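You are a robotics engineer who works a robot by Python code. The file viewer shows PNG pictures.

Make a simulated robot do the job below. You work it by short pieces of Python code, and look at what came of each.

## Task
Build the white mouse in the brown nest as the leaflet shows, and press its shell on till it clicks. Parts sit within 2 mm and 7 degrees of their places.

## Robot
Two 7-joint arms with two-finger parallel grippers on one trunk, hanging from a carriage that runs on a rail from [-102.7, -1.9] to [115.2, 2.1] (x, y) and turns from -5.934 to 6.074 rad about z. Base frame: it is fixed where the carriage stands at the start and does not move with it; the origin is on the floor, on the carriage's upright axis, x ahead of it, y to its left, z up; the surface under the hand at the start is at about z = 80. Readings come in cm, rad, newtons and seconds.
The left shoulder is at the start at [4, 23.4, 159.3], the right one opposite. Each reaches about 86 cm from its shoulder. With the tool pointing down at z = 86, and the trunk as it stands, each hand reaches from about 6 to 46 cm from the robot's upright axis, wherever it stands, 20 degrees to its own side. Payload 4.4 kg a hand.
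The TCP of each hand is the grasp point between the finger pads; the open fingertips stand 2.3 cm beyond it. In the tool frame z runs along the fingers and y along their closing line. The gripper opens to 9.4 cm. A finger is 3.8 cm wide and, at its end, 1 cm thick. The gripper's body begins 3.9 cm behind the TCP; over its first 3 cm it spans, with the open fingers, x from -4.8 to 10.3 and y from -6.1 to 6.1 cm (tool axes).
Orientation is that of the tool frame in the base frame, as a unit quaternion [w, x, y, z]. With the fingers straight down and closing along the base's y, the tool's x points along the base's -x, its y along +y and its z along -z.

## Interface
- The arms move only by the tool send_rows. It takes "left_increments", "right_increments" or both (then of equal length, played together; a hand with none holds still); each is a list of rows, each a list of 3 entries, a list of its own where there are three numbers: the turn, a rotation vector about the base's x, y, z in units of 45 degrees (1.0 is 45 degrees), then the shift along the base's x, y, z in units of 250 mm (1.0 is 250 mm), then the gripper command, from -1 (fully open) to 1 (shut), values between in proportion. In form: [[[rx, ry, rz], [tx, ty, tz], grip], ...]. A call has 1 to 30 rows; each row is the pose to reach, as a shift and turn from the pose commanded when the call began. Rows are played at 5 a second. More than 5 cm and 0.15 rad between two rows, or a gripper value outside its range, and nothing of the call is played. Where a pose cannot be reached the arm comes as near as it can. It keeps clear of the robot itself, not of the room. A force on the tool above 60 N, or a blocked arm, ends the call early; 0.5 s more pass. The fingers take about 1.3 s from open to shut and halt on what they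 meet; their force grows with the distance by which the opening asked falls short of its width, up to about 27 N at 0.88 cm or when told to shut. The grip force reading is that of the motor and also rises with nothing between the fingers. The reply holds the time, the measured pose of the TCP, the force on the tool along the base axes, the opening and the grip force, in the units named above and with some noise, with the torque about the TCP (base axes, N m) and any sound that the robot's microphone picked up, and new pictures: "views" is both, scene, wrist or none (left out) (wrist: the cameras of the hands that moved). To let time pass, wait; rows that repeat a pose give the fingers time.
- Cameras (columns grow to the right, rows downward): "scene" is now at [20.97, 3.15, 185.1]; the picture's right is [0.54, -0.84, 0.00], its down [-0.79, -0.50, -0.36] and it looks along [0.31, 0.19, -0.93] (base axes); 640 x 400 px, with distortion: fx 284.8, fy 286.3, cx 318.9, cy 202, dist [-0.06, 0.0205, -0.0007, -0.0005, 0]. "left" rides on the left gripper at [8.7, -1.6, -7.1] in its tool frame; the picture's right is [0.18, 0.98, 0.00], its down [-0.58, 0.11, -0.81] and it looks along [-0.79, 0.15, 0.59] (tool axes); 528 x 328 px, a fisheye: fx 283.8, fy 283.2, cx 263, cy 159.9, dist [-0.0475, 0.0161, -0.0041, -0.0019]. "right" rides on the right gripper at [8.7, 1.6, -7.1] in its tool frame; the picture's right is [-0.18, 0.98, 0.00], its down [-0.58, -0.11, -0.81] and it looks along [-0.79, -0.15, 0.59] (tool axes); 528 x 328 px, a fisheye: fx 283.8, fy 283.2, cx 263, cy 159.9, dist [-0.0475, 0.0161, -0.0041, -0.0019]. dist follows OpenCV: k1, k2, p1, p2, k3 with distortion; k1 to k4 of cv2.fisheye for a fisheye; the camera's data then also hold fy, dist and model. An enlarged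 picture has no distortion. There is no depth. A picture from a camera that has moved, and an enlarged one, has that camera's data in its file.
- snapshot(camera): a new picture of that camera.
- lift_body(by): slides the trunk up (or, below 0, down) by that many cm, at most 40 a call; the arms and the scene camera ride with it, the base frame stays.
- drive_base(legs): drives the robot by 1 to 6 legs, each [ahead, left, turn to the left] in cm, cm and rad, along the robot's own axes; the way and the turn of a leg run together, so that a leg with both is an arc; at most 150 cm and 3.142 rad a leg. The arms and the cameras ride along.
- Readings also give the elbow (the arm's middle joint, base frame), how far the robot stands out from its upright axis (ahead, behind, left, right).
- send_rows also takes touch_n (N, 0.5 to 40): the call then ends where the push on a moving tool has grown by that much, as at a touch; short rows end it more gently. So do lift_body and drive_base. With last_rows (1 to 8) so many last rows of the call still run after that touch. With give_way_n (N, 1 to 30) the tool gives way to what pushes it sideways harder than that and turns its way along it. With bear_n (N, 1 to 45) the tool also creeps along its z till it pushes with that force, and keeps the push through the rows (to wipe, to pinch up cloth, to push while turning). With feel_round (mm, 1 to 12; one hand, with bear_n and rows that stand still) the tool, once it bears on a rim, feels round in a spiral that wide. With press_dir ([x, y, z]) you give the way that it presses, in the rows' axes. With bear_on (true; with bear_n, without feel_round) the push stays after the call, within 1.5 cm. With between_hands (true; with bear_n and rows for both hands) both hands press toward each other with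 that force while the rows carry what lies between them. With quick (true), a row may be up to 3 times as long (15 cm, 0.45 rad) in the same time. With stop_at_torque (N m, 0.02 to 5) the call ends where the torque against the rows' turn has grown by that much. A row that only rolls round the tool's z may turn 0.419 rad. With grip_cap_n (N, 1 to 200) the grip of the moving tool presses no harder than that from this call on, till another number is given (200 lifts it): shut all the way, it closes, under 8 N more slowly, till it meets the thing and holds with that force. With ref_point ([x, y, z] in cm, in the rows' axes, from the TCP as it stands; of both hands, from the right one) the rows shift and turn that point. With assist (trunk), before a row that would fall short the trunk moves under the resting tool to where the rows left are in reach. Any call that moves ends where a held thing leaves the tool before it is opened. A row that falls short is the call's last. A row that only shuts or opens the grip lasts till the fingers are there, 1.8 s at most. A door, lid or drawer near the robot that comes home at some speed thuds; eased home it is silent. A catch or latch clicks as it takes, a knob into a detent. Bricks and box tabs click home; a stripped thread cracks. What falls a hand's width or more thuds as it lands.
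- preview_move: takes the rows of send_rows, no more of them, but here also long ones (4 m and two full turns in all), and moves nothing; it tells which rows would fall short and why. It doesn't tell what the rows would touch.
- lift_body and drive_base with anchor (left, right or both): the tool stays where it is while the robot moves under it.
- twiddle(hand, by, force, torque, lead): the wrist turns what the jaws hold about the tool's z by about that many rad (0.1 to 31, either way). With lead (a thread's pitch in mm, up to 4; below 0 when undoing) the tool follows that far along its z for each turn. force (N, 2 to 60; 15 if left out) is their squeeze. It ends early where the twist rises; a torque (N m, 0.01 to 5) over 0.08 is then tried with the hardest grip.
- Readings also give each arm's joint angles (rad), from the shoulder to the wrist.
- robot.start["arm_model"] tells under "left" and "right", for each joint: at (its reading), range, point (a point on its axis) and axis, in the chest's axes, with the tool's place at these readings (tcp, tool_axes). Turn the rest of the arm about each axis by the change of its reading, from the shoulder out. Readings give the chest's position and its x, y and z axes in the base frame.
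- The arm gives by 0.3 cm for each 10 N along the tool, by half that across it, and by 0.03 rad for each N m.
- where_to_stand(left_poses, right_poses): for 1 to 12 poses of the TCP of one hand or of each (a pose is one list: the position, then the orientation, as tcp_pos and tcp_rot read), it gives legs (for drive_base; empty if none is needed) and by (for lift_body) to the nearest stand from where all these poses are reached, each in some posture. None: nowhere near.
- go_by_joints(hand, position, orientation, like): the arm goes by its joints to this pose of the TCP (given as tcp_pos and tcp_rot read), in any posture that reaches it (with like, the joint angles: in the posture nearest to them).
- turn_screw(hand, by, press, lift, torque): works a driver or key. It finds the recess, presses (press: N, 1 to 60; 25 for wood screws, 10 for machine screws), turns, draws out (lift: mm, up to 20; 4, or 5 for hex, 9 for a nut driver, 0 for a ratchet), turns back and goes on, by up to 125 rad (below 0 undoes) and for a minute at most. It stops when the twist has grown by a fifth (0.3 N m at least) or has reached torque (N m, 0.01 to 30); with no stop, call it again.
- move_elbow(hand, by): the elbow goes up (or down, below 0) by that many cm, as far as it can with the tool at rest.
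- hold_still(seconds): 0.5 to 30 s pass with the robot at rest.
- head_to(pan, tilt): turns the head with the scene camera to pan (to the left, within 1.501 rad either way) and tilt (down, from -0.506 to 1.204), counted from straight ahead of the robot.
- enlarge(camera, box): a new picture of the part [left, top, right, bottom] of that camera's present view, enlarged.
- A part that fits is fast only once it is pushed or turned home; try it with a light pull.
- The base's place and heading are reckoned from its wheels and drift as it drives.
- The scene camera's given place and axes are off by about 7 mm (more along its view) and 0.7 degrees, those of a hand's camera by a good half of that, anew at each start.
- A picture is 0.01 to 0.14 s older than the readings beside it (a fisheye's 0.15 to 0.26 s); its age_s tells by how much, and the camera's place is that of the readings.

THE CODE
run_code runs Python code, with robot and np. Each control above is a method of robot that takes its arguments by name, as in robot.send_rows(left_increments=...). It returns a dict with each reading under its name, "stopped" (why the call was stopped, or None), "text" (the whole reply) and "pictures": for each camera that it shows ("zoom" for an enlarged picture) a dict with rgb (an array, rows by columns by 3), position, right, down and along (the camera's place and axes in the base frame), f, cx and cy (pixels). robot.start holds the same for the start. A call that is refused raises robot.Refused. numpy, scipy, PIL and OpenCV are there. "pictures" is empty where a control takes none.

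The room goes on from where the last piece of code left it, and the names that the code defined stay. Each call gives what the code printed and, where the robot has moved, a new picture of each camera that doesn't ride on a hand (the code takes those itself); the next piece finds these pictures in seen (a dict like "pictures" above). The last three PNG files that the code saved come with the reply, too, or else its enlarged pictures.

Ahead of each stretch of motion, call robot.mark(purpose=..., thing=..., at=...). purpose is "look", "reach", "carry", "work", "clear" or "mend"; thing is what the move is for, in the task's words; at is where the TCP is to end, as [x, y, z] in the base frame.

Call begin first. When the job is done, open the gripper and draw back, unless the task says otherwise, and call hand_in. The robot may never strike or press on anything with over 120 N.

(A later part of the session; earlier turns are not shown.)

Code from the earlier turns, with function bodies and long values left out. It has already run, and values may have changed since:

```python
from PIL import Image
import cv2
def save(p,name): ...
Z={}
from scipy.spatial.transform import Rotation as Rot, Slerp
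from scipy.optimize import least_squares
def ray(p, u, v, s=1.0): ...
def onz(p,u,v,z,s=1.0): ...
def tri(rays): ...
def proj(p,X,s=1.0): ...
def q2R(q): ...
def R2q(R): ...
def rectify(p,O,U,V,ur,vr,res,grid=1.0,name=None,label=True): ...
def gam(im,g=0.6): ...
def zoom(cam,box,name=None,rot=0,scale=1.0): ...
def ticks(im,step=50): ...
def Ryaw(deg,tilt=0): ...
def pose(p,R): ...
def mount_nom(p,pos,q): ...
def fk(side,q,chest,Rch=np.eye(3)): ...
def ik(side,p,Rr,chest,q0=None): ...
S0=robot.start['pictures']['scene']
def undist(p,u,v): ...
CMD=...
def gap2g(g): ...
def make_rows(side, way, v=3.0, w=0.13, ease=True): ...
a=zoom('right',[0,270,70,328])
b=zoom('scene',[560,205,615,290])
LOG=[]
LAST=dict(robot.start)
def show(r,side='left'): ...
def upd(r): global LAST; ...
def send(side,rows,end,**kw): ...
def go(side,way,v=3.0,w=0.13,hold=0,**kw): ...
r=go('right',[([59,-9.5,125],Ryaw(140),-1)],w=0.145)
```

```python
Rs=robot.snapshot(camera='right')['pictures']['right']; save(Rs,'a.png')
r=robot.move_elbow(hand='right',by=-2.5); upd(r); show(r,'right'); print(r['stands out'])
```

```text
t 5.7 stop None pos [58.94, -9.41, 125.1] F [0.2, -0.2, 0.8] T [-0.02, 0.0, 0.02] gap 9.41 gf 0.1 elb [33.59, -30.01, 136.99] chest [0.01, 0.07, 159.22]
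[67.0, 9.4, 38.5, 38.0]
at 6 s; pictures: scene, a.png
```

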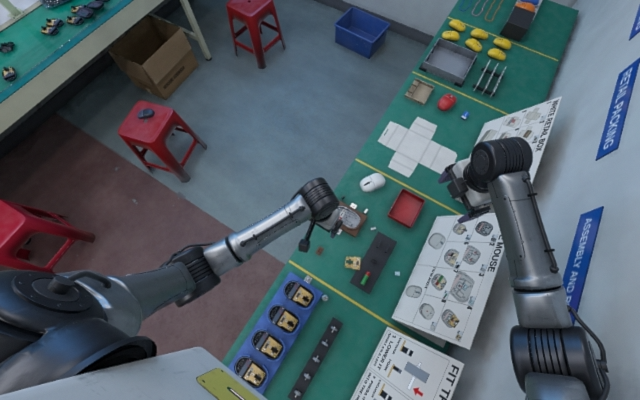

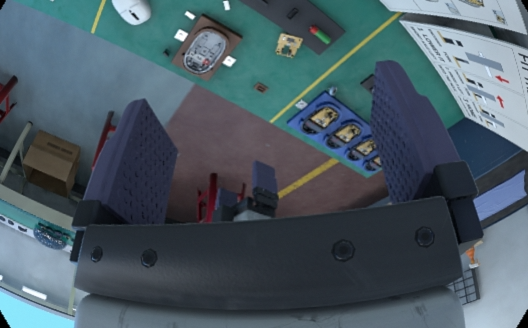

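```python
Z['r_wheel']=zoom('right',[320,78,346,104],'a.png',180,1.5)
Z['r_pcb']=zoom('right',[268,24,310,66],'b.png',180,1.5)
Z['r_nest']=zoom('right',[165,8,245,88],'c.png',0,2.2)
```

```text
at 6 s; pictures: a.png, b.png, c.png
```

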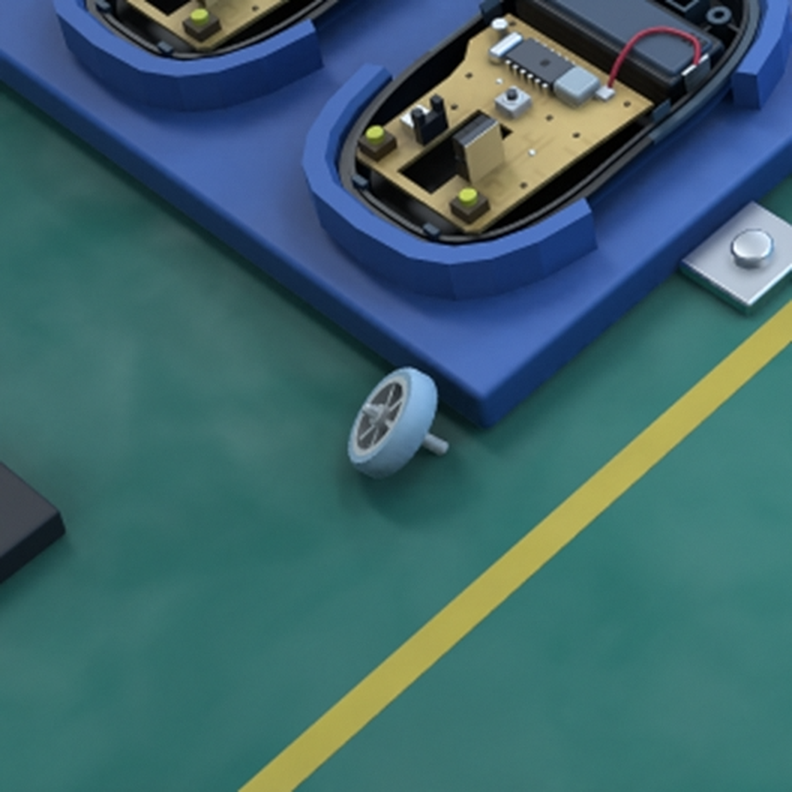

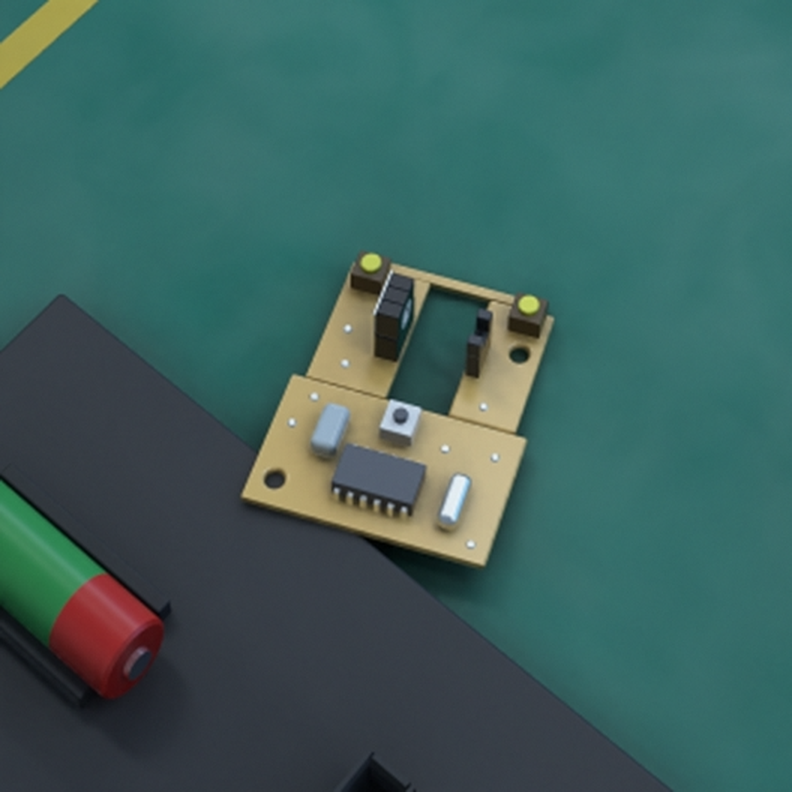

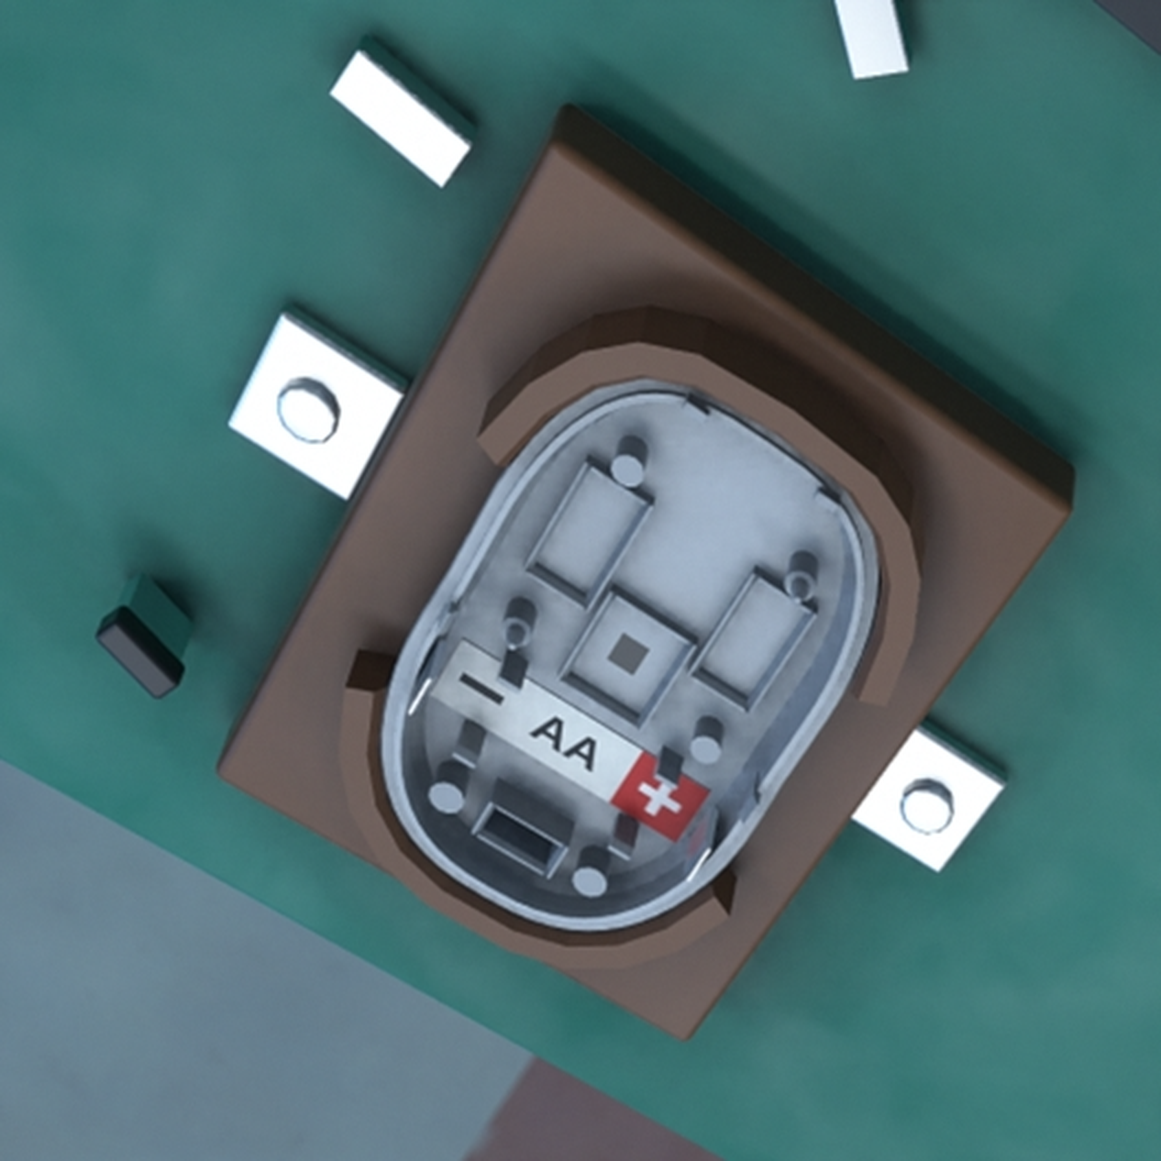

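```python
Z['r_fit']=zoom('right',[405,15,528,175],'a.png',90,2)
Z['r_w']=zoom('right',[160,0,240,50],None)
```

```text
at 6 s; pictures: a.png
```

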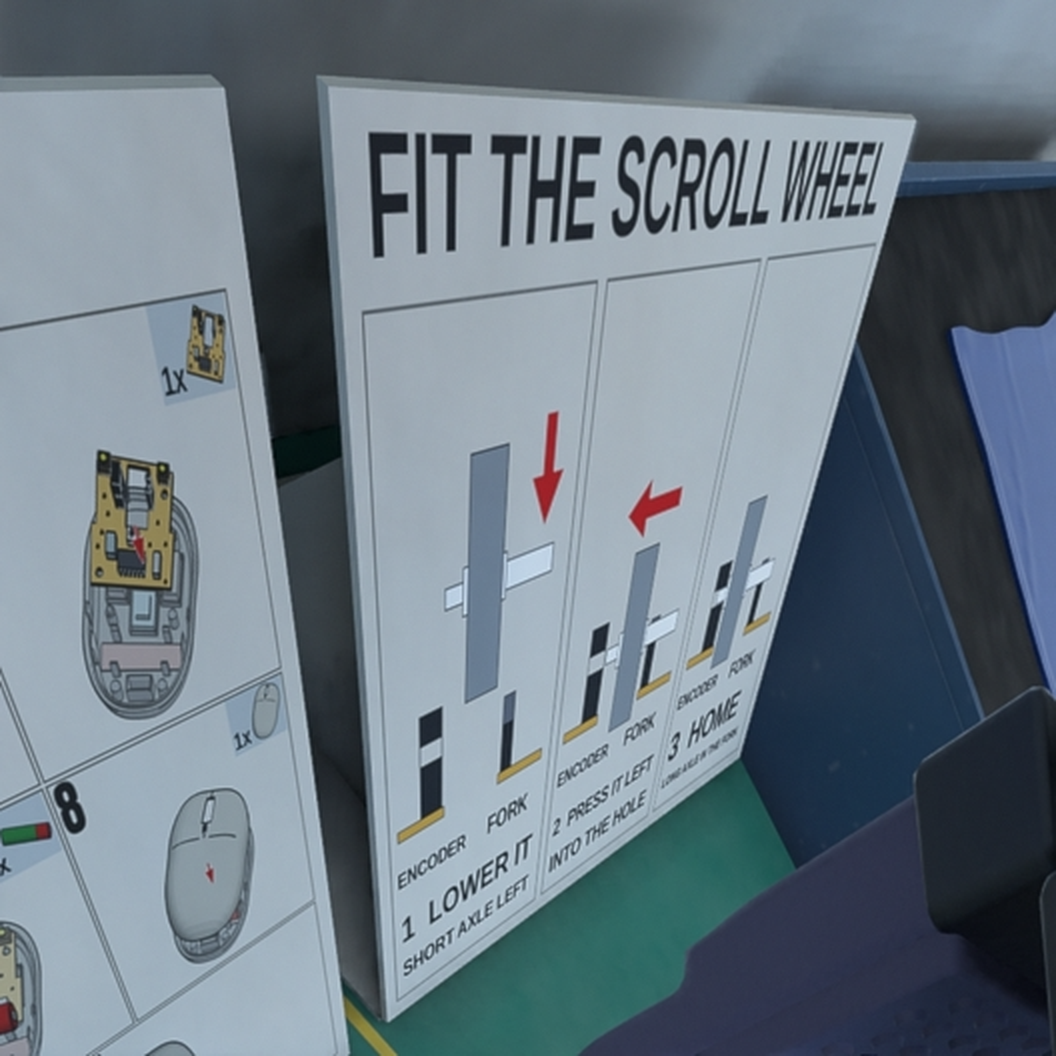

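```python
robot.mark(purpose='reach',thing='first weight',at=[64.3,18,93.7])
r=robot.drive_base(legs=[[23,0.42,0]]); upd(r); show(r); show(r,'right'); print(r['robot x, y, heading'],r['chest axes'])
if r['stopped'] is None:
    r=robot.lift_body(by=-14); upd(r); show(r); show(r,'right'); print(r['robot x, y, heading'],r['left_tcp_rot'])
L=robot.snapshot(camera='left')['pictures']['left']; Rs=robot.snapshot(camera='right')['pictures']['right']
Image.fromarray(np.hstack([L['rgb'],Rs['rgb']])).save('a.png')
print(mount_nom(L,r['left_tcp_pos'],r['left_tcp_rot']))
```

```text
t 7.7 stop None pos [64.38, 17.82, 107.83] F [-0.1, -0.6, 0.4] T [0.0, 0.0, 0.0] gap 9.44 gf 0.2 elb [34.57, 31.44, 123.26] chest [22.95, 0.45, 159.27]
t 7.7 stop None pos [81.9, -9.2, 124.94] F [0.9, -0.9, 0.0] T [-0.04, 0.01, 0.01] gap 9.41 gf 0.1 elb [56.53, -29.27, 137.13] chest [22.95, 0.45, 159.27]
[22.72, 0.55, -0.003] [[1.0, -0.0015, 0.0001], [0.0015, 1.0, 0.0], [-0.0001, 0.0, 1.0]]
t 10.0 stop None pos [64.44, 17.99, 93.87] F [-0.2, 0.7, -0.2] T [0.0, 0.0, -0.02] gap 9.44 gf 0.1 elb [34.69, 31.67, 109.18] chest [22.99, 0.39, 145.25]
t 10.0 stop None pos [82.03, -9.16, 111.22] F [0.8, 0.6, -0.1] T [-0.03, -0.03, -0.02] gap 9.41 gf 0.1 elb [56.38, -29.22, 123.13] chest [22.99, 0.39, 145.25]
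[22.83, 0.31, -0.002] [0.0, 0.001, 1.0, -0.001]
(array([ 8.747, -1.642, -7.077]), array([[ 0.184, -0.582, -0.792],
       [ 0.983,  0.107,  0.15 ],
       [-0.002, -0.806,  0.592]]))
at 10 s; pictures: scene, a.png
```

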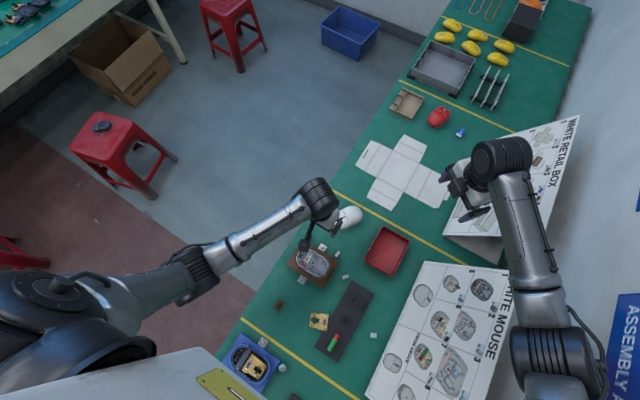

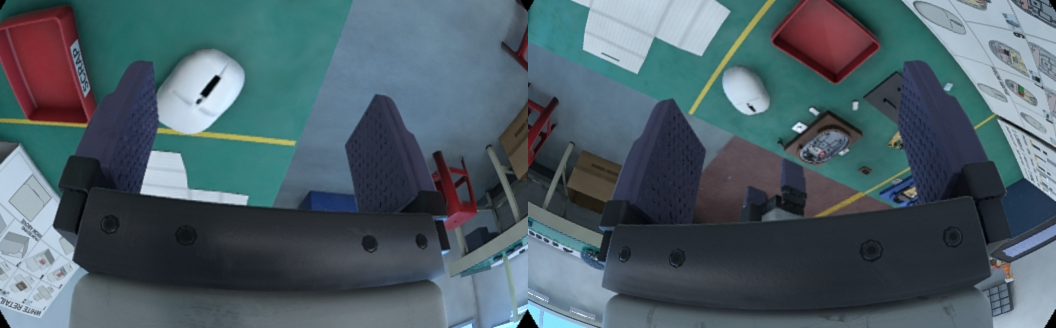

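```python
CMD['left'][0]=CMD['left'][0]+np.array([23,0.4,-14]); CMD['right'][0]=CMD['right'][0]+np.array([23,0.4,-14])
Z['s2_nest']=zoom('scene',[285,238,350,290],'a.png',0,2.4)
Z['r2_nest']=zoom('right',[252,92,340,178],'b.png',0,2.4)
Z['l2_shell']=zoom('left',[150,40,255,140],'c.png',0,1.6)
Z['r2_shell']=zoom('right',[185,58,250,122]); Z['s2_shell']=zoom('scene',[325,195,375,240])
```

```text
at 10 s; pictures: a.png, b.png, c.png
```

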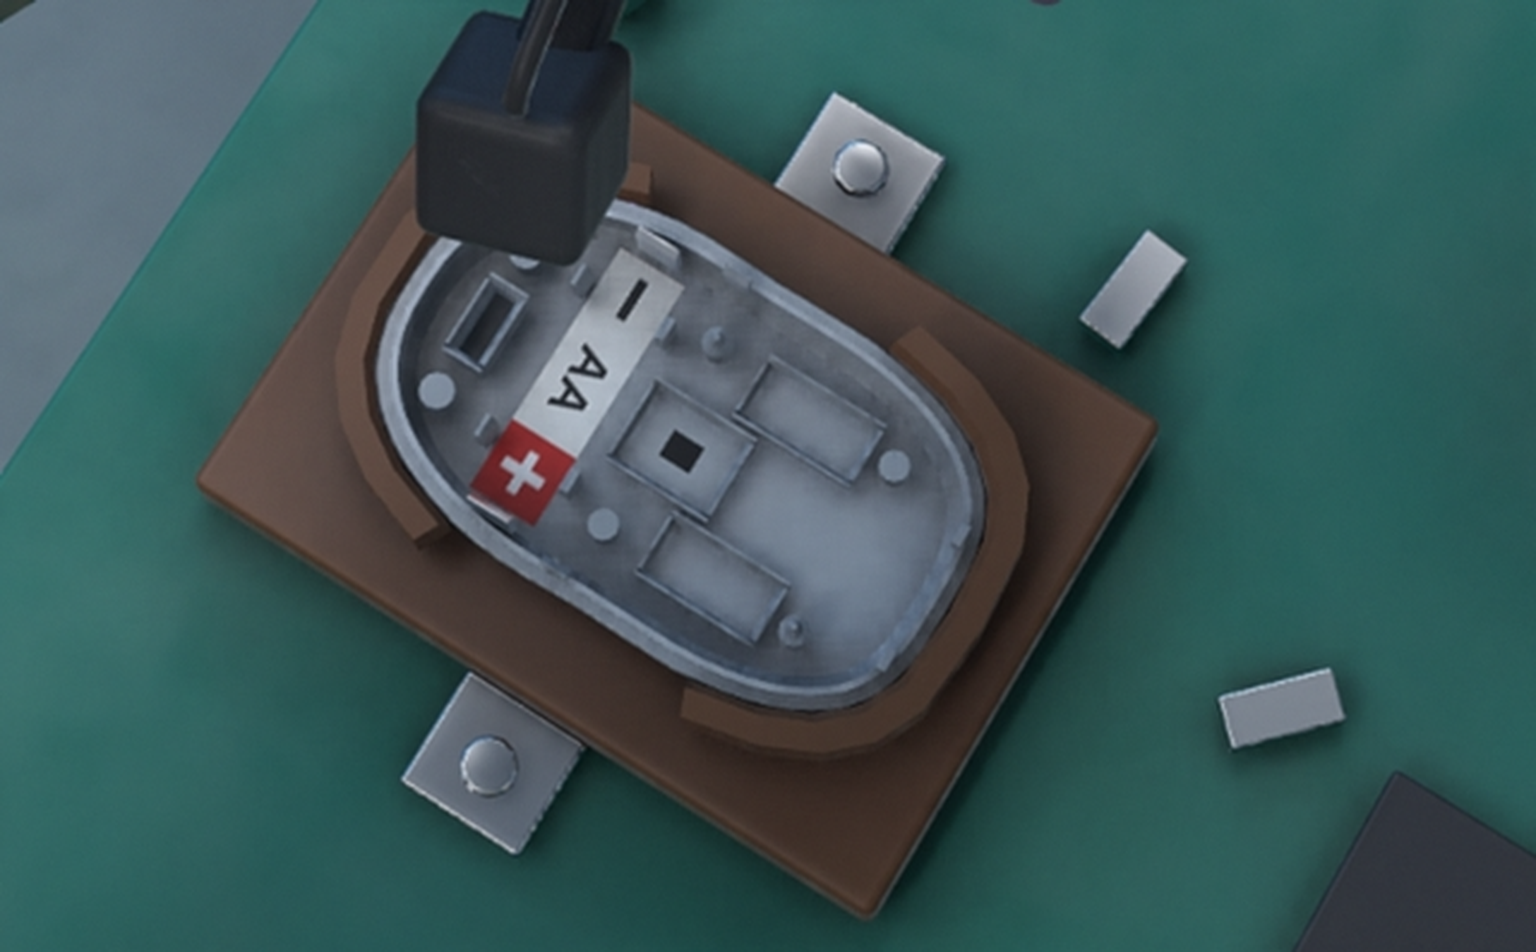

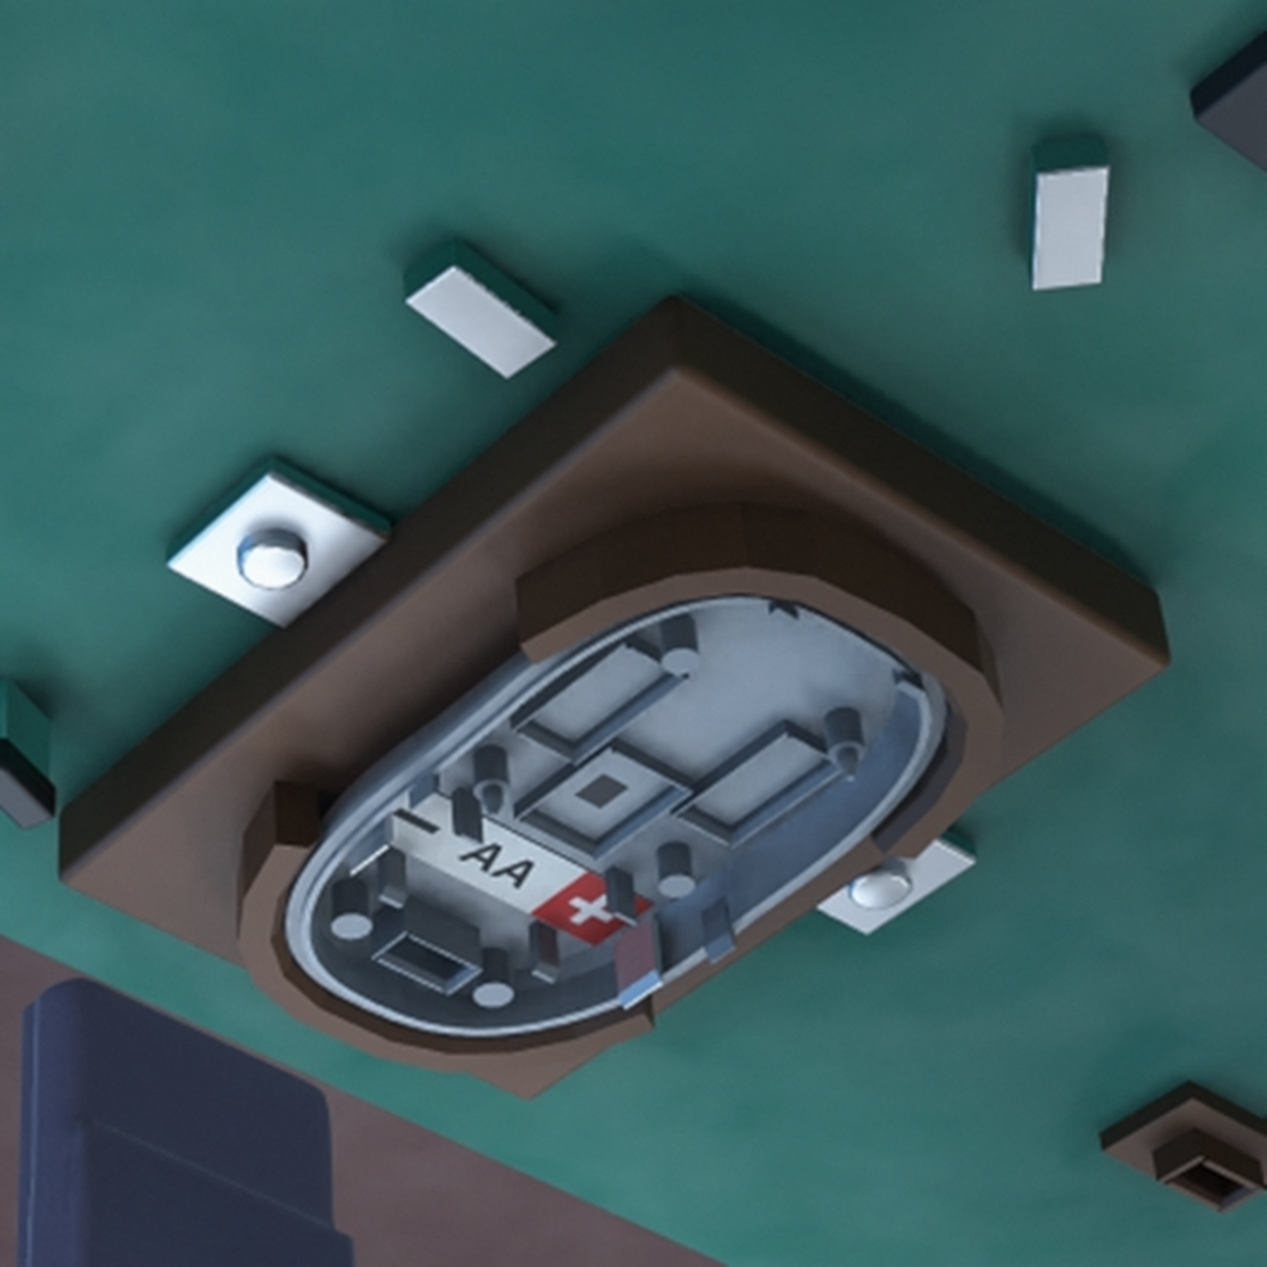

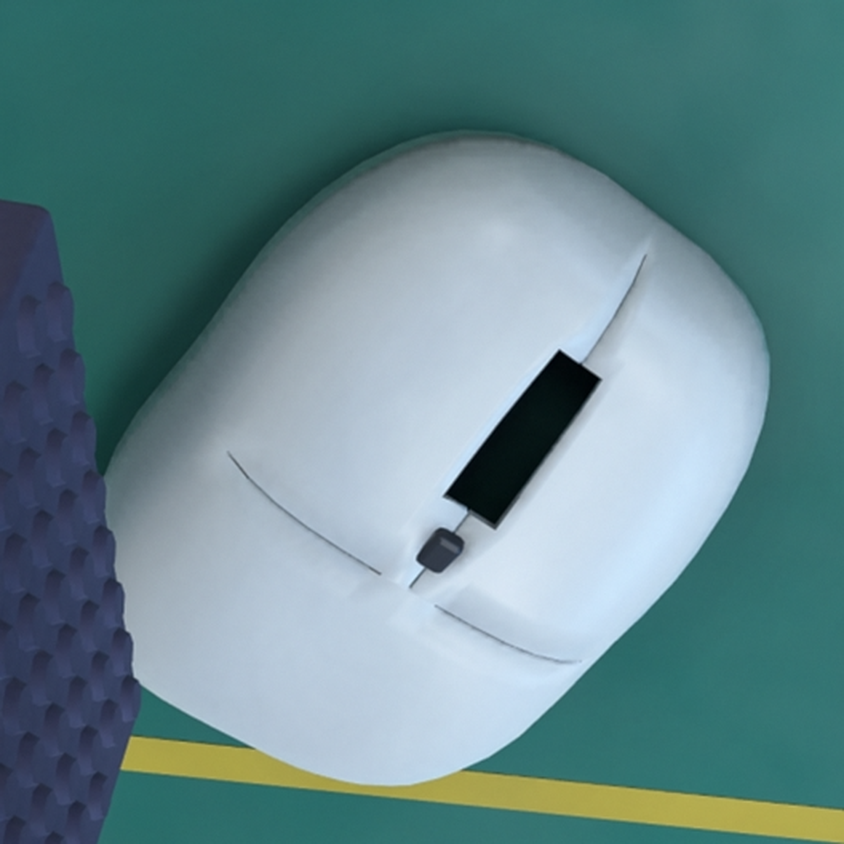

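```python
OBS=[]
def add(view,s,**pts):
    for k,(u,v) in pts.items(): OBS.append((view,k,(u+0.5)/s-0.5,(v+0.5)/s-0.5))
add('l_base',2.5,sFR=(649,687),sBR=(716,693),sBL=(713,745),sFL=(647,738),postFL=(315,857),postBR=(731,582),bossR=(1135,686),bossL=(1095,949),pinFR=(296,570),pinBL=(707,962),plus=(928,585),minus=(895,911),rF=(850,639),rB=(993,659),tLB=(786,1227),tLF=(566,1201),w1RF=(139,1061),w1RB=(227,1075),w1LB=(213,1223),w1LF=(132,1208),dRF=(1069,751),dRB=(1160,761),dLB=(1140,903),dLF=(1055,892),nFR=(395,328),nBR=(1043,441),nFL=(410,1082),nBL=(950,1146))
add('l_nest',2,tRF=(503,182),tRB=(656,207),dong=(793,969))
add('s_nest',2,sBL=(482,379),sFL=(502,391),sFR=(489,411),sBR=(468,399),postFL=(656,401),postBR=(428,445),bossL=(359,241),minus=(441,280),tLB=(586,137),tLF=(676,187),tRF=(361,701),w1LB=(842,239),w1LF=(871,260),w1RF=(821,325),w1RB=(791,304),w2a=(910,586),w2b=(997,565),w2c=(1009,600),w2d=(922,622),dong=(428,33))
add('s2_nest',2.4,sBL=(677,431),sFL=(700,447),sFR=(684,471),sBR=(660,456),postFL=(894,465),postBR=(603,524),bossR=(436,390),plus=(522,472),minus=(632,299),rF=(574,458),rB=(513,420),tLB=(835,94),tLF=(944,158),tRB=(403,779),tRF=(516,853),w1LB=(1150,231),w1LF=(1186,259),w1RF=(1119,348),w1RB=(1081,319),w2a=(1219,697),w2b=(1330,669),w2c=(1345,717),w2d=(1232,747),dRF=(477,373),dRB=(443,349),dLB=(495,272),dLF=(530,295),nFR=(681,716),nBR=(417,541),nFL=(918,326),nBL=(650,166),pinFR=(794,625),pinBL=(714,332))
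add('r_nest',2.2,sFL=(622,634),sFR=(647,648),sBR=(632,674),sBL=(607,660),postFL=(628,470),postBR=(706,747),bossL=(447,796),bossR=(590,880),plus=(659,797),minus=(481,688),rF=(642,752),rB=(612,802),tLB=(229,424),tLF=(284,315),tRB=(939,870),tRF=(1004,785),w1LF=(360,52),w1LB=(331,93),w1RB=(442,186),w1RF=(471,147),w2a=(856,78),w2d=(907,70),dLF=(489,803),dRF=(569,845),dRB=(552,878),dLB=(472,835),nFL=(476,437),nBL=(345,687),nFR=(886,706),nBR=(732,915),dong=(136,661),pinFR=(799,598),pinBL=(515,648))
add('r2_nest',2.4,sFL=(603,774),sFR=(629,788),sBR=(602,809),sBL=(576,795),postFL=(679,660),postBR=(676,884),bossL=(351,925),bossR=(493,993),plus=(593,910),minus=(417,821),rF=(590,873),rB=(532,914),tLB=(168,566),tLF=(270,474),tRB=(866,934),tRF=(975,859),w1LF=(455,266),w1LB=(406,301),w1RB=(507,378),w1RF=(555,343),w2b=(1037,174),w2c=(1109,167),w2d=(1101,282),w2a=(1033,289),dLF=(405,932),dRF=(482,969),dRB=(450,994),dLB=(373,958),nFL=(521,647),nBL=(275,843),nBR=(654,1027),pinFR=(851,779),pinBL=(493,815))
TOBS=[('l_t1',(1,-1),260,102),('l_t2',(1,1),331,97),('l_t2',(-1,1),98,450),('l_f1',(-1,-1),461,272),('r_t1',(1,-1),168,91),('r_t1',(-1,-1),417,446),('r_t2',(1,1),259,107)]
def orth(M):
    U,_,Vt=np.linalg.svd(M); return U@Vt
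MP={'left':np.array([8.73,-1.635,-7.13]),'right':np.array([8.73,1.635,-7.13])}
MR={'left':orth(np.array([[.184,-.581,-.7928],[.983,.1088,.1485],[0,-.8066,.591]])),'right':orth(np.array([[-.184,-.581,-.7928],[.983,-.1088,-.1485],[0,-.8066,.591]]))}
CN={'l':'left','r':'right','s':'scene'}
def Rc(p): return orth(np.stack([p['right'],p['down'],p['along']],1))
EPOCH0={'l','s','r'}
CAL={c:np.zeros(6) for c in CN.values()}; DV={}; LM={}
def campose(p,cal,dv=None,drift=None):
    R=Rc(p); o=p['position']+R@cal[:3]; R=R@Rot.from_rotvec(cal[3:]).as_matrix()
    if dv is not None: o=o+dv[:3]; R=Rot.from_rotvec(dv[3:]).as_matrix()@R
    if drift is not None:
        D=Rot.from_rotvec([0,0,drift[2]]).as_matrix(); o=D@o+[drift[0],drift[1],0]; R=D@R
    return o,R
SAMEZ=[['sFL','sFR','sBL','sBR'],['plus','minus','rF','rB'],['postFL','postBR'],['bossL','bossR'],['pinFR','pinBL'],['tLB','tLF','tRB','tRF'],['w1RF','w1RB','w1LB','w1LF','w2a','w2b','w2c','w2d'],['dRF','dRB','dLB','dLF'],['nFR','nBR','nFL','nBL']]
EXTRA=[]
def BA(sp=0.04,sr=0.0012,verbose=True):
    global LM,FD
    names=sorted({o[1] for o in OBS}); st=sorted({o[0].split('_')[0] for o in OBS}); cams=['left','right','scene']
    X0=np.array([LM[n] if n in LM else tri([ray(Z[o[0]],o[2],o[3]) for o in OBS if o[1]==n])[0] for n in names])
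    views=sorted({o[0] for o in OBS}); idx={v:(np.array([names.index(o[1]) for o in OBS if o[0]==v]),np.array([o[2:] for o in OBS if o[0]==v])) for v in views}
    def unpack(x): return x[:18].reshape(3,6),x[18:21],x[21:24],x[24:24+6*len(st)].reshape(-1,6),x[24+6*len(st):].reshape(-1,3)
    def f(x,det=False):
        cal,dr,fd,dv,X=unpack(x); res=[];D={}
        for v in views:
            s=v.split('_')[0]; p=Z[v]; o,R=campose(p,cal[cams.index(CN[s[0]])],dv[st.index(s)],dr if s in EPOCH0 else None)
            Y=(X[idx[v][0]]-o)@R; e=np.stack([p['cx']+p['f']*Y[:,0]/Y[:,2],p['cy']+p['f']*Y[:,1]/Y[:,2]],1)-idx[v][1]
            sig=np.hypot(0.7,0.006*p['f']/Y[:,2:3]); res.append((e/sig).ravel()); D[v]=e
        for v,(sx,sy),u,w in TOBS:
            c=CN[v[0]];p=Z[v];k=cal[cams.index(c)]; o=MP[c]+MR[c]@k[:3]; R=MR[c]@Rot.from_rotvec(k[3:]).as_matrix()
            Y=(np.array([sx*(1.9+fd[0]),sy*(4.76+fd[1]),2.3+fd[2]])-o)@R
            e=np.array([p['cx']+p['f']*Y[0]/Y[2]-u,p['cy']+p['f']*Y[1]/Y[2]-w]); res.append(e/(0.02*p['f']/Y[2])); D[v+str(sx)]=e[None]
        for g in SAMEZ:
            z=X[[names.index(n) for n in g if n in names],2]; res.append((z-z.mean())/0.012)
        for fn in EXTRA: res.append(np.atleast_1d(fn(dict(zip(names,X)))))
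        res+= [(cal/np.array([[.3,.3,.4,.006,.006,.006]]*2+[[.6,.6,1,.012,.012,.012]])).ravel(),dr/np.array([.2,.1,.003]),fd/0.04,(dv/np.array([sp]*3+[sr]*3)).ravel()]
        return D if det else np.concatenate(res)
    x0=np.r_[np.concatenate([CAL[c] for c in cams]),np.zeros(6),np.zeros(6*len(st)),X0.ravel()]
    s=least_squares(f,x0,x_scale='jac'); s=least_squares(f,s.x,loss='soft_l1',f_scale=2,x_scale='jac')
    cal,dr,FD,dv,X=unpack(s.x); sd=np.sqrt(np.diag(np.linalg.inv(s.jac.T@s.jac)))
    for i,c in enumerate(cams): CAL[c]=cal[i]
    DV.update(dict(zip(st,dv))); DV['drift']=dr; LM=dict(zip(names,X))
    if verbose:
        print('cost',s.cost,len(s.fun),'drift',dr,'fd',FD)
        for i,c in enumerate(cams): print(c,cal[i,:3],cal[i,3:]*1e3,'sd',sd[6*i:6*i+3],sd[6*i+3:6*i+6]*1e3)
        for k in st: print(k,DV[k][:3],DV[k][3:]*1e3)
        D=f(s.x,True); print({v:round(float(np.sqrt((e**2).mean())),1) for v,e in D.items()})
        for v in views:
            for j,e in zip(idx[v][0],D[v]):
                if np.linalg.norm(e)>3: print('  out',v,names[j],e)
        print('sd lm',sd[-3:])
BA()
for n in LM: print(n,LM[n])
```

```text
cost 85.86954203966644 402 drift [ 0.161 -0.036 -0.   ] fd [-0.04   0.026 -0.008]
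left [0.01  0.06  0.423] [3.401 1.525 1.868] sd [0.041 0.05  0.091] [2.435 2.672 2.265]
right [ 0.066 -0.134  0.847] [ 7.178 -5.748  4.811] sd [0.028 0.044 0.092] [1.851 1.802 1.771]
scene [-0.239  0.328  0.428] [  9.049 -14.493  -5.957] sd [0.348 0.324 0.224] [3.403 3.675 2.242]
l [ 0.002 -0.007 -0.013] [ 0.433  0.318 -0.316]
r [ 0.008 -0.     0.02 ] [0.118 0.045 0.26 ]
r2 [-0.009  0.007 -0.006] [ 0.135 -0.22  -0.312]
s [-0.004  0.001  0.006] [0.081 0.105 0.151]
s2 [ 0.003 -0.001 -0.007] [ 0.044 -0.126 -0.052]
{'l_base': 0.5, 'l_nest': 0.7, 'r2_nest': 0.4, 'r_nest': 0.5, 's2_nest': 0.6, 's_nest': 0.4, 'l_t11': 2.7, 'l_t21': 1.3, 'l_t2-1': 2.6, 'l_f1-1': 3.3, 'r_t11': 0.6, 'r_t1-1': 1.3, 'r_t21': 1.3}
sd lm [0.092 0.087 0.137]
bossL [56.327 18.384 82.482]
bossR [53.536 18.34  82.481]
dLB [55.662 18.695 82.612]
dLF [55.697 17.917 82.61 ]
dRB [54.146 18.647 82.612]
dRF [54.192 17.853 82.612]
dong [61.564 19.777 81.796]
minus [56.692 16.496 81.899]
nBL [58.654 17.339 82.749]
nBR [51.258 17.207 82.746]
nFL [58.827 12.065 82.748]
nFR [51.26  11.903 82.748]
pinBL [56.793 14.821 82.924]
pinFR [53.472 11.099 82.922]
plus [53.249 16.433 81.905]
postBR [53.206 14.739 82.435]
postFL [56.668 11.167 82.439]
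rB [53.873 17.075 81.901]
rF [53.907 15.813 81.905]
sBL [55.245 14.659 81.842]
sBR [54.73  14.653 81.835]
sFL [55.265 14.092 81.844]
sFR [54.76  14.082 81.837]
tLB [61.902 15.747 80.422]
tLF [61.951 13.459 80.429]
tRB [48.049 15.489 80.426]
tRF [48.108 13.188 80.428]
w1LB [62.763  9.767 80.641]
w1LF [62.678  8.951 80.646]
w1RB [60.819  9.962 80.636]
w1RF [60.75   9.123 80.645]
w2a [56.623  4.612 80.641]
w2b [58.053  3.289 80.641]
w2c [57.482  2.668 80.646]
w2d [56.054  4.006 80.643]
at 10 s; pictures: none, as the robot has not moved
```

```python
def cor(p,key=None):
    # corrected copy of picture
    if isinstance(p,str): key=p; p=Z[p]
    s=key.split('_')[0] if key else None
    cam=CN[s[0]] if s else p['cam']
    o,R=campose(p,CAL[cam],DV.get(s),DV['drift'] if s in EPOCH0 else None)
    q=dict(p); q.update(position=o,right=R[:,0],down=R[:,1],along=R[:,2]); return q
def mouseframe():
    global MO,MYAW,MX,MY
    a=(LM['tLB']+LM['tLF'])/2; b=(LM['tRB']+LM['tRF'])/2
    MO=(a+b)/2; MO[2]=np.mean([LM[k][2] for k in ('sFL','sFR','sBL','sBR')]); d=a-b; MYAW=np.degrees(np.arctan2(d[1],d[0]))
    MX=np.array([np.cos(np.radians(MYAW)),np.sin(np.radians(MYAW)),0]); MY=np.array([-MX[1],MX[0],0])
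def M2W(m): m=np.array(m,float); return MO+m[...,0:1]*MX+m[...,1:2]*MY+m[...,2:3]*np.array([0,0,1.])
def W2M(w): d=np.array(w)-MO; return np.stack([d@MX,d@MY,d[...,2]],-1)
mouseframe(); print(MO,MYAW)
for n in LM: print(n,W2M(LM[n]),end='; ')
def ortho(key,z,xr=(-4,4),yr=(-5.5,5.5),res=90,grid=1.0):
    # columns: mouse y, rows: mouse x (a true view from above)
    return rectify(cor(key),M2W([0,0,z]),MY,MX,yr,xr,res,grid)
Image.fromarray(gam(ortho('s2_nest',0.5,res=120),0.8)).save('a.png')
def tri_m(*obs):
    x,e=tri([ray(cor(k),u,v,s) for k,u,v,s in obs]); return W2M(x),np.round(e,3)
print()
print('pocketR corner BR top',tri_m(('l_base',640,510,2.5),('r_nest',750,711,2.2),('r2_nest',727,848,2.4),('s2_nest',637,571,2.4)))
print('pocketR corner FL top',tri_m(('l_base',366,590,2.5),('r_nest',752,574,2.2),('s2_nest',792,584,2.4)))
print('pocketL corner BL top',tri_m(('l_base',625,923,2.5),('r_nest',526,570,2.2),('s2_nest',771,356,2.4)))
print('pocketL corner FR top',tri_m(('l_base',371,783,2.5),('r_nest',655,503,2.2),('r2_nest',691,676,2.4),('s2_nest',851,484,2.4)))
print('lens corner BR top',tri_m(('l_base',797,673,2.5),('r_nest',642,727,2.2),('r2_nest',595,862,2.4),('s2_nest',609,456,2.4)))
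print('lens corner FL top',tri_m(('l_base',563,797,2.5),('r_nest',615,593,2.2),('s2_nest',757,440,2.4)))
print('hookL top B',tri_m(('l_base',752,1076,2.5),('s2_nest',729,262,2.4)))
print('hookR top B',tri_m(('l_base',792,509,2.5),('r2_nest',711,964,2.4)))
print('contact R top B',tri_m(('l_base',979,567,2.5),('r2_nest',624,1008,2.4),('r_nest',692,879,2.2)))
print('contact L top B',tri_m(('l_base',923,1076,2.5),('r2_nest',351,872,2.4),('r_nest',411,713,2.2)))
def edge(im): 
    g=cv2.GaussianBlur(cv2.cvtColor(im,cv2.COLOR_RGB2GRAY).astype(np.float32),(0,0),1.2); return g
rows=[]
for z in (0.8,1.0):
    rows.append(np.stack([edge(ortho(k,z,res=80,grid=0)) for k in ('l_base','r2_nest','r_nest')],-1).clip(0,255).astype(np.uint8))
Image.fromarray(np.vstack(rows)).save('b.png')
```

```text
[55.003 14.471 81.84 ] 1.0946589503035717
bossL [1.399 3.887 0.642]; bossR [-1.392  3.896  0.642]; dLB [0.74  4.211 0.773]; dLF [0.76  3.433 0.77 ]; dRB [-0.777  4.191  0.772]; dRF [-0.746  3.397  0.772]; dong [ 6.661  5.18  -0.044]; minus [1.728 1.992 0.059]; nBL [3.705 2.798 0.909]; nBR [-3.692  2.807  0.906]; nFL [ 3.778 -2.479  0.909]; nFR [-3.791 -2.496  0.908]; pinBL [1.797 0.315 1.084]; pinFR [-1.595 -3.342  1.082]; plus [-1.715  1.996  0.066]; postBR [-1.791  0.303  0.595]; postFL [ 1.602 -3.335  0.599]; rB [-1.08   2.625  0.061]; rF [-1.069  1.363  0.065]; sBL [0.246 0.183 0.003]; sBR [-0.269  0.187 -0.005]; sFL [ 0.255 -0.384  0.004]; sFR [-0.25  -0.384 -0.002]; tLB [ 6.923  1.144 -1.417]; tLF [ 6.928 -1.144 -1.411]; tRB [-6.933  1.151 -1.414]; tRF [-6.918 -1.151 -1.412]; w1LB [ 7.67  -4.851 -1.198]; w1LF [ 7.568 -5.666 -1.194]; w1RB [ 5.729 -4.62  -1.204]; w1RF [ 5.645 -5.456 -1.194]; w2a [ 1.432 -9.888 -1.199]; w2b [  2.836 -11.238  -1.199]; w2c [  2.253 -11.848  -1.194]; w2d [  0.852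 -10.483  -1.197]; 
pocketR corner BR top (array([-2.116, -0.533,  0.249]), array([0.012, 0.05 , 0.062, 0.024]))
pocketR corner FL top (array([-0.942, -2.861,  0.263]), array([0.033, 0.042, 0.027]))
pocketL corner BL top (array([ 2.119, -0.548,  0.237]), array([0.027, 0.021, 0.02 ]))
pocketL corner FR top (array([ 0.964, -2.884,  0.254]), array([0.022, 0.043, 0.025, 0.048]))
lens corner BR top (array([-0.773,  0.887,  0.258]), array([0.03 , 0.053, 0.041, 0.028]))
lens corner FL top (array([ 0.77 , -1.132,  0.332]), array([0.018, 0.033, 0.017]))
hookL top B (array([2.969, 0.787, 1.165]), array([0.007, 0.007]))
hookR top B (array([-2.924,  0.816,  1.228]), array([0.011, 0.011]))
contact R top B (array([-2.678,  2.394,  1.216]), array([0.023, 0.03 , 0.052]))
contact L top B (array([2.663, 2.399, 1.201]), array([0.014, 0.009, 0.017]))
at 10 s; pictures: a.png, b.png
```

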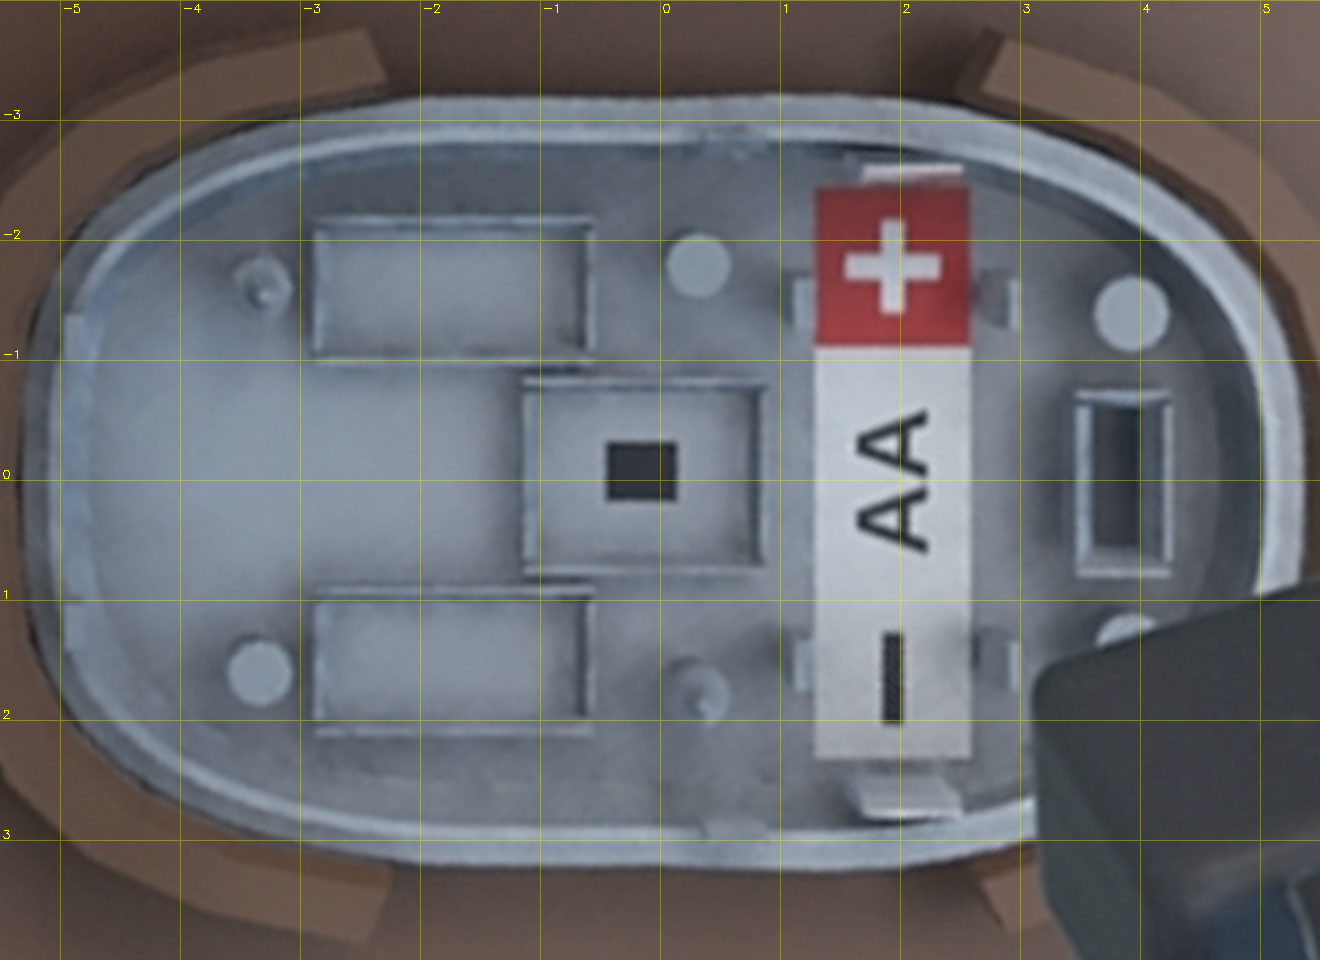

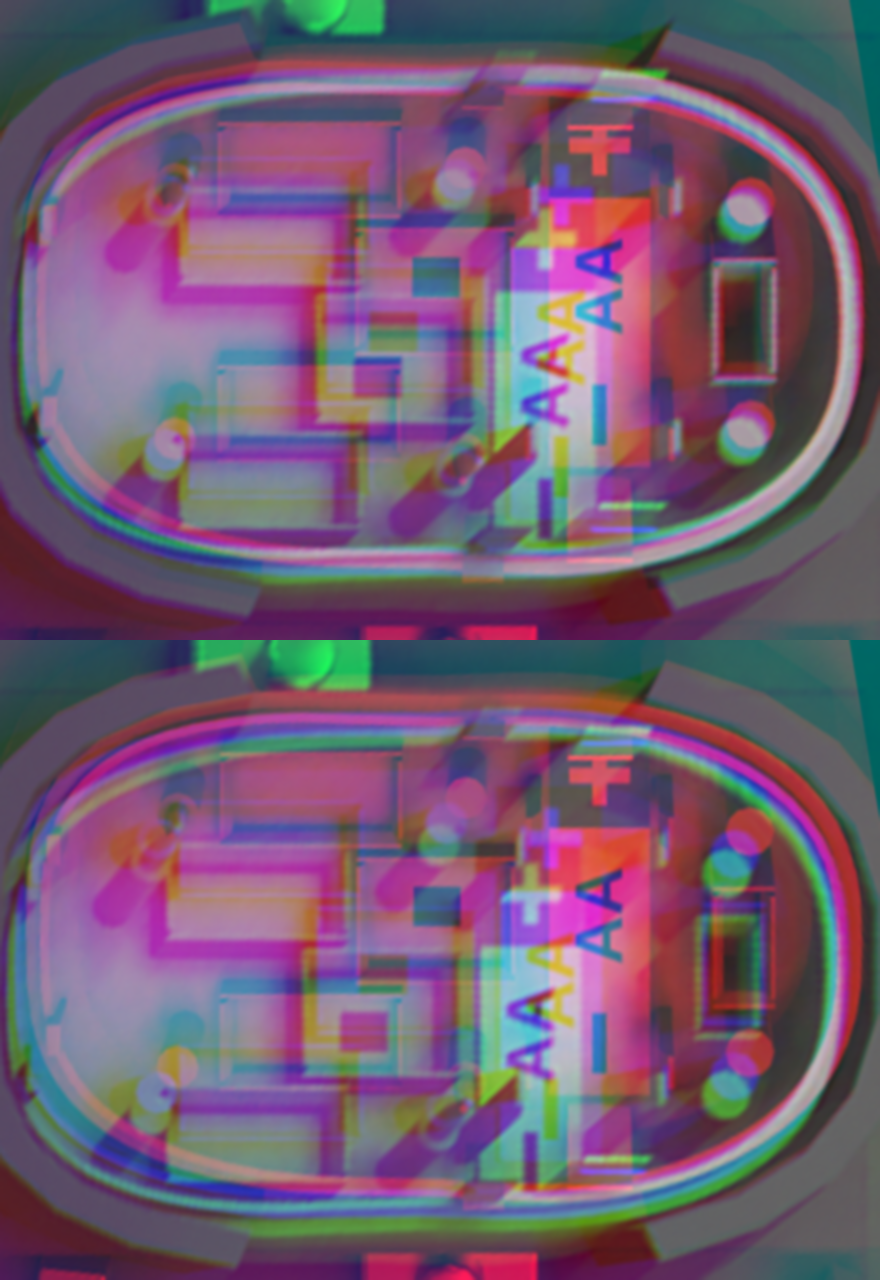

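```python
def tcp_cam(side='left',key=None):
    p=Z[key] if key else robot.snapshot(camera=side)['pictures'][side]
    o,R=campose(p,np.zeros(6),DV.get(key.split('_')[0]) if key else None)
    Rt=R@MR[side].T; return o-Rt@MP[side],Rot.from_matrix(Rt)
RAW={'scene':S0,'left':L,'right':Rs}
def rawproj(p,X):
    o,R=campose(p,CAL[p['cam']]); Y=(np.atleast_2d(X)-o)@R
    K=np.array([[p['f'],0,p['cx']],[0,p['fy'],p['cy']],[0,0,1]])
    if p.get('model')=='fisheye': uv=cv2.fisheye.projectPoints(Y[:,None].astype(float),np.zeros(3),np.zeros(3),K,np.array(p['dist']))[0]
    else: uv=cv2.projectPoints(Y[:,None].astype(float),np.zeros(3),np.zeros(3),K,np.array(p['dist']))[0]
    return uv[:,0],np.linalg.norm(Y,axis=1)
def look(key,X,rad,name=None,scale=2,rot=0):
    cam=CN[key[0]]; p=robot.snapshot(camera=cam)['pictures'][cam]; p['cam']=cam
    uv,d=rawproj(p,X); u,v=uv[0]; h=rad/d[0]*p['f']; H,W=p['rgb'].shape[:2]
    box=[max(0,u-h),max(0,v-h),min(W,u+h),min(H,max(v+h,20))]
    Z[key]=zoom(cam,box,name,rot,scale); return Z[key]
def state():
    P,R=tcp_cam(); print('tcp(cam)',P,'minus cmd',P-CMD['left'][0],'rot err mrad',(R*CMD['left'][1].inv()).as_rotvec()*1e3,'reading-cam',np.array(LAST['left_tcp_pos'])-P); return P,R
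def rectpose(names):
    P=np.array([LM[n] for n in names]); c=P.mean(0); w,V=np.linalg.eigh((P-c)[:,:2].T@(P-c)[:,:2]); d=V[:,1]*np.sign(V[0,1]); return c,np.degrees(np.arctan2(d[1],d[0])),np.sqrt(w)
w1,y1,_=rectpose(['w1LB','w1LF','w1RB','w1RF']); print(w1,y1,_)
Rg=Ryaw(y1); tgt=w1-Rg.apply([0.5,0,0]); tgt[2]=85.7
robot.mark(purpose='reach',thing='first weight',at=[tgt[0],tgt[1],82.75])
r=go('left',[(tgt+[0,0,1.5],Rg,gap2g(2.0)),(tgt,Rg,gap2g(2.0))],v=2.2)
state()
look('l3_w1',w1+[0,1.5,0],4.5,'a.png'); look('r2_f3',tgt-[0,0,3],4.5,'b.png')
```

```text
[61.753  9.451 80.642] -5.4489302005177525 [0.831 1.945]
t 11.8 stop None pos [62.36, 9.27, 86.02] F [-0.4, -0.5, -0.5] T [-0.02, 0.0, 0.01] gap 2.0 gf 0.1 elb [34.94, 26.0, 108.12] chest [22.98, 0.39, 145.25]
  extra {"left joints allow a turn about the tool's z of": [4.538, -1.396]}
tcp(cam) [62.362  9.224 86.036] minus cmd [ 0.111 -0.179  0.336] rot err mrad [-3.816 -2.162 -0.793] reading-cam [-0.002  0.046 -0.016]
at 12 s; pictures: scene, a.png, b.png
```

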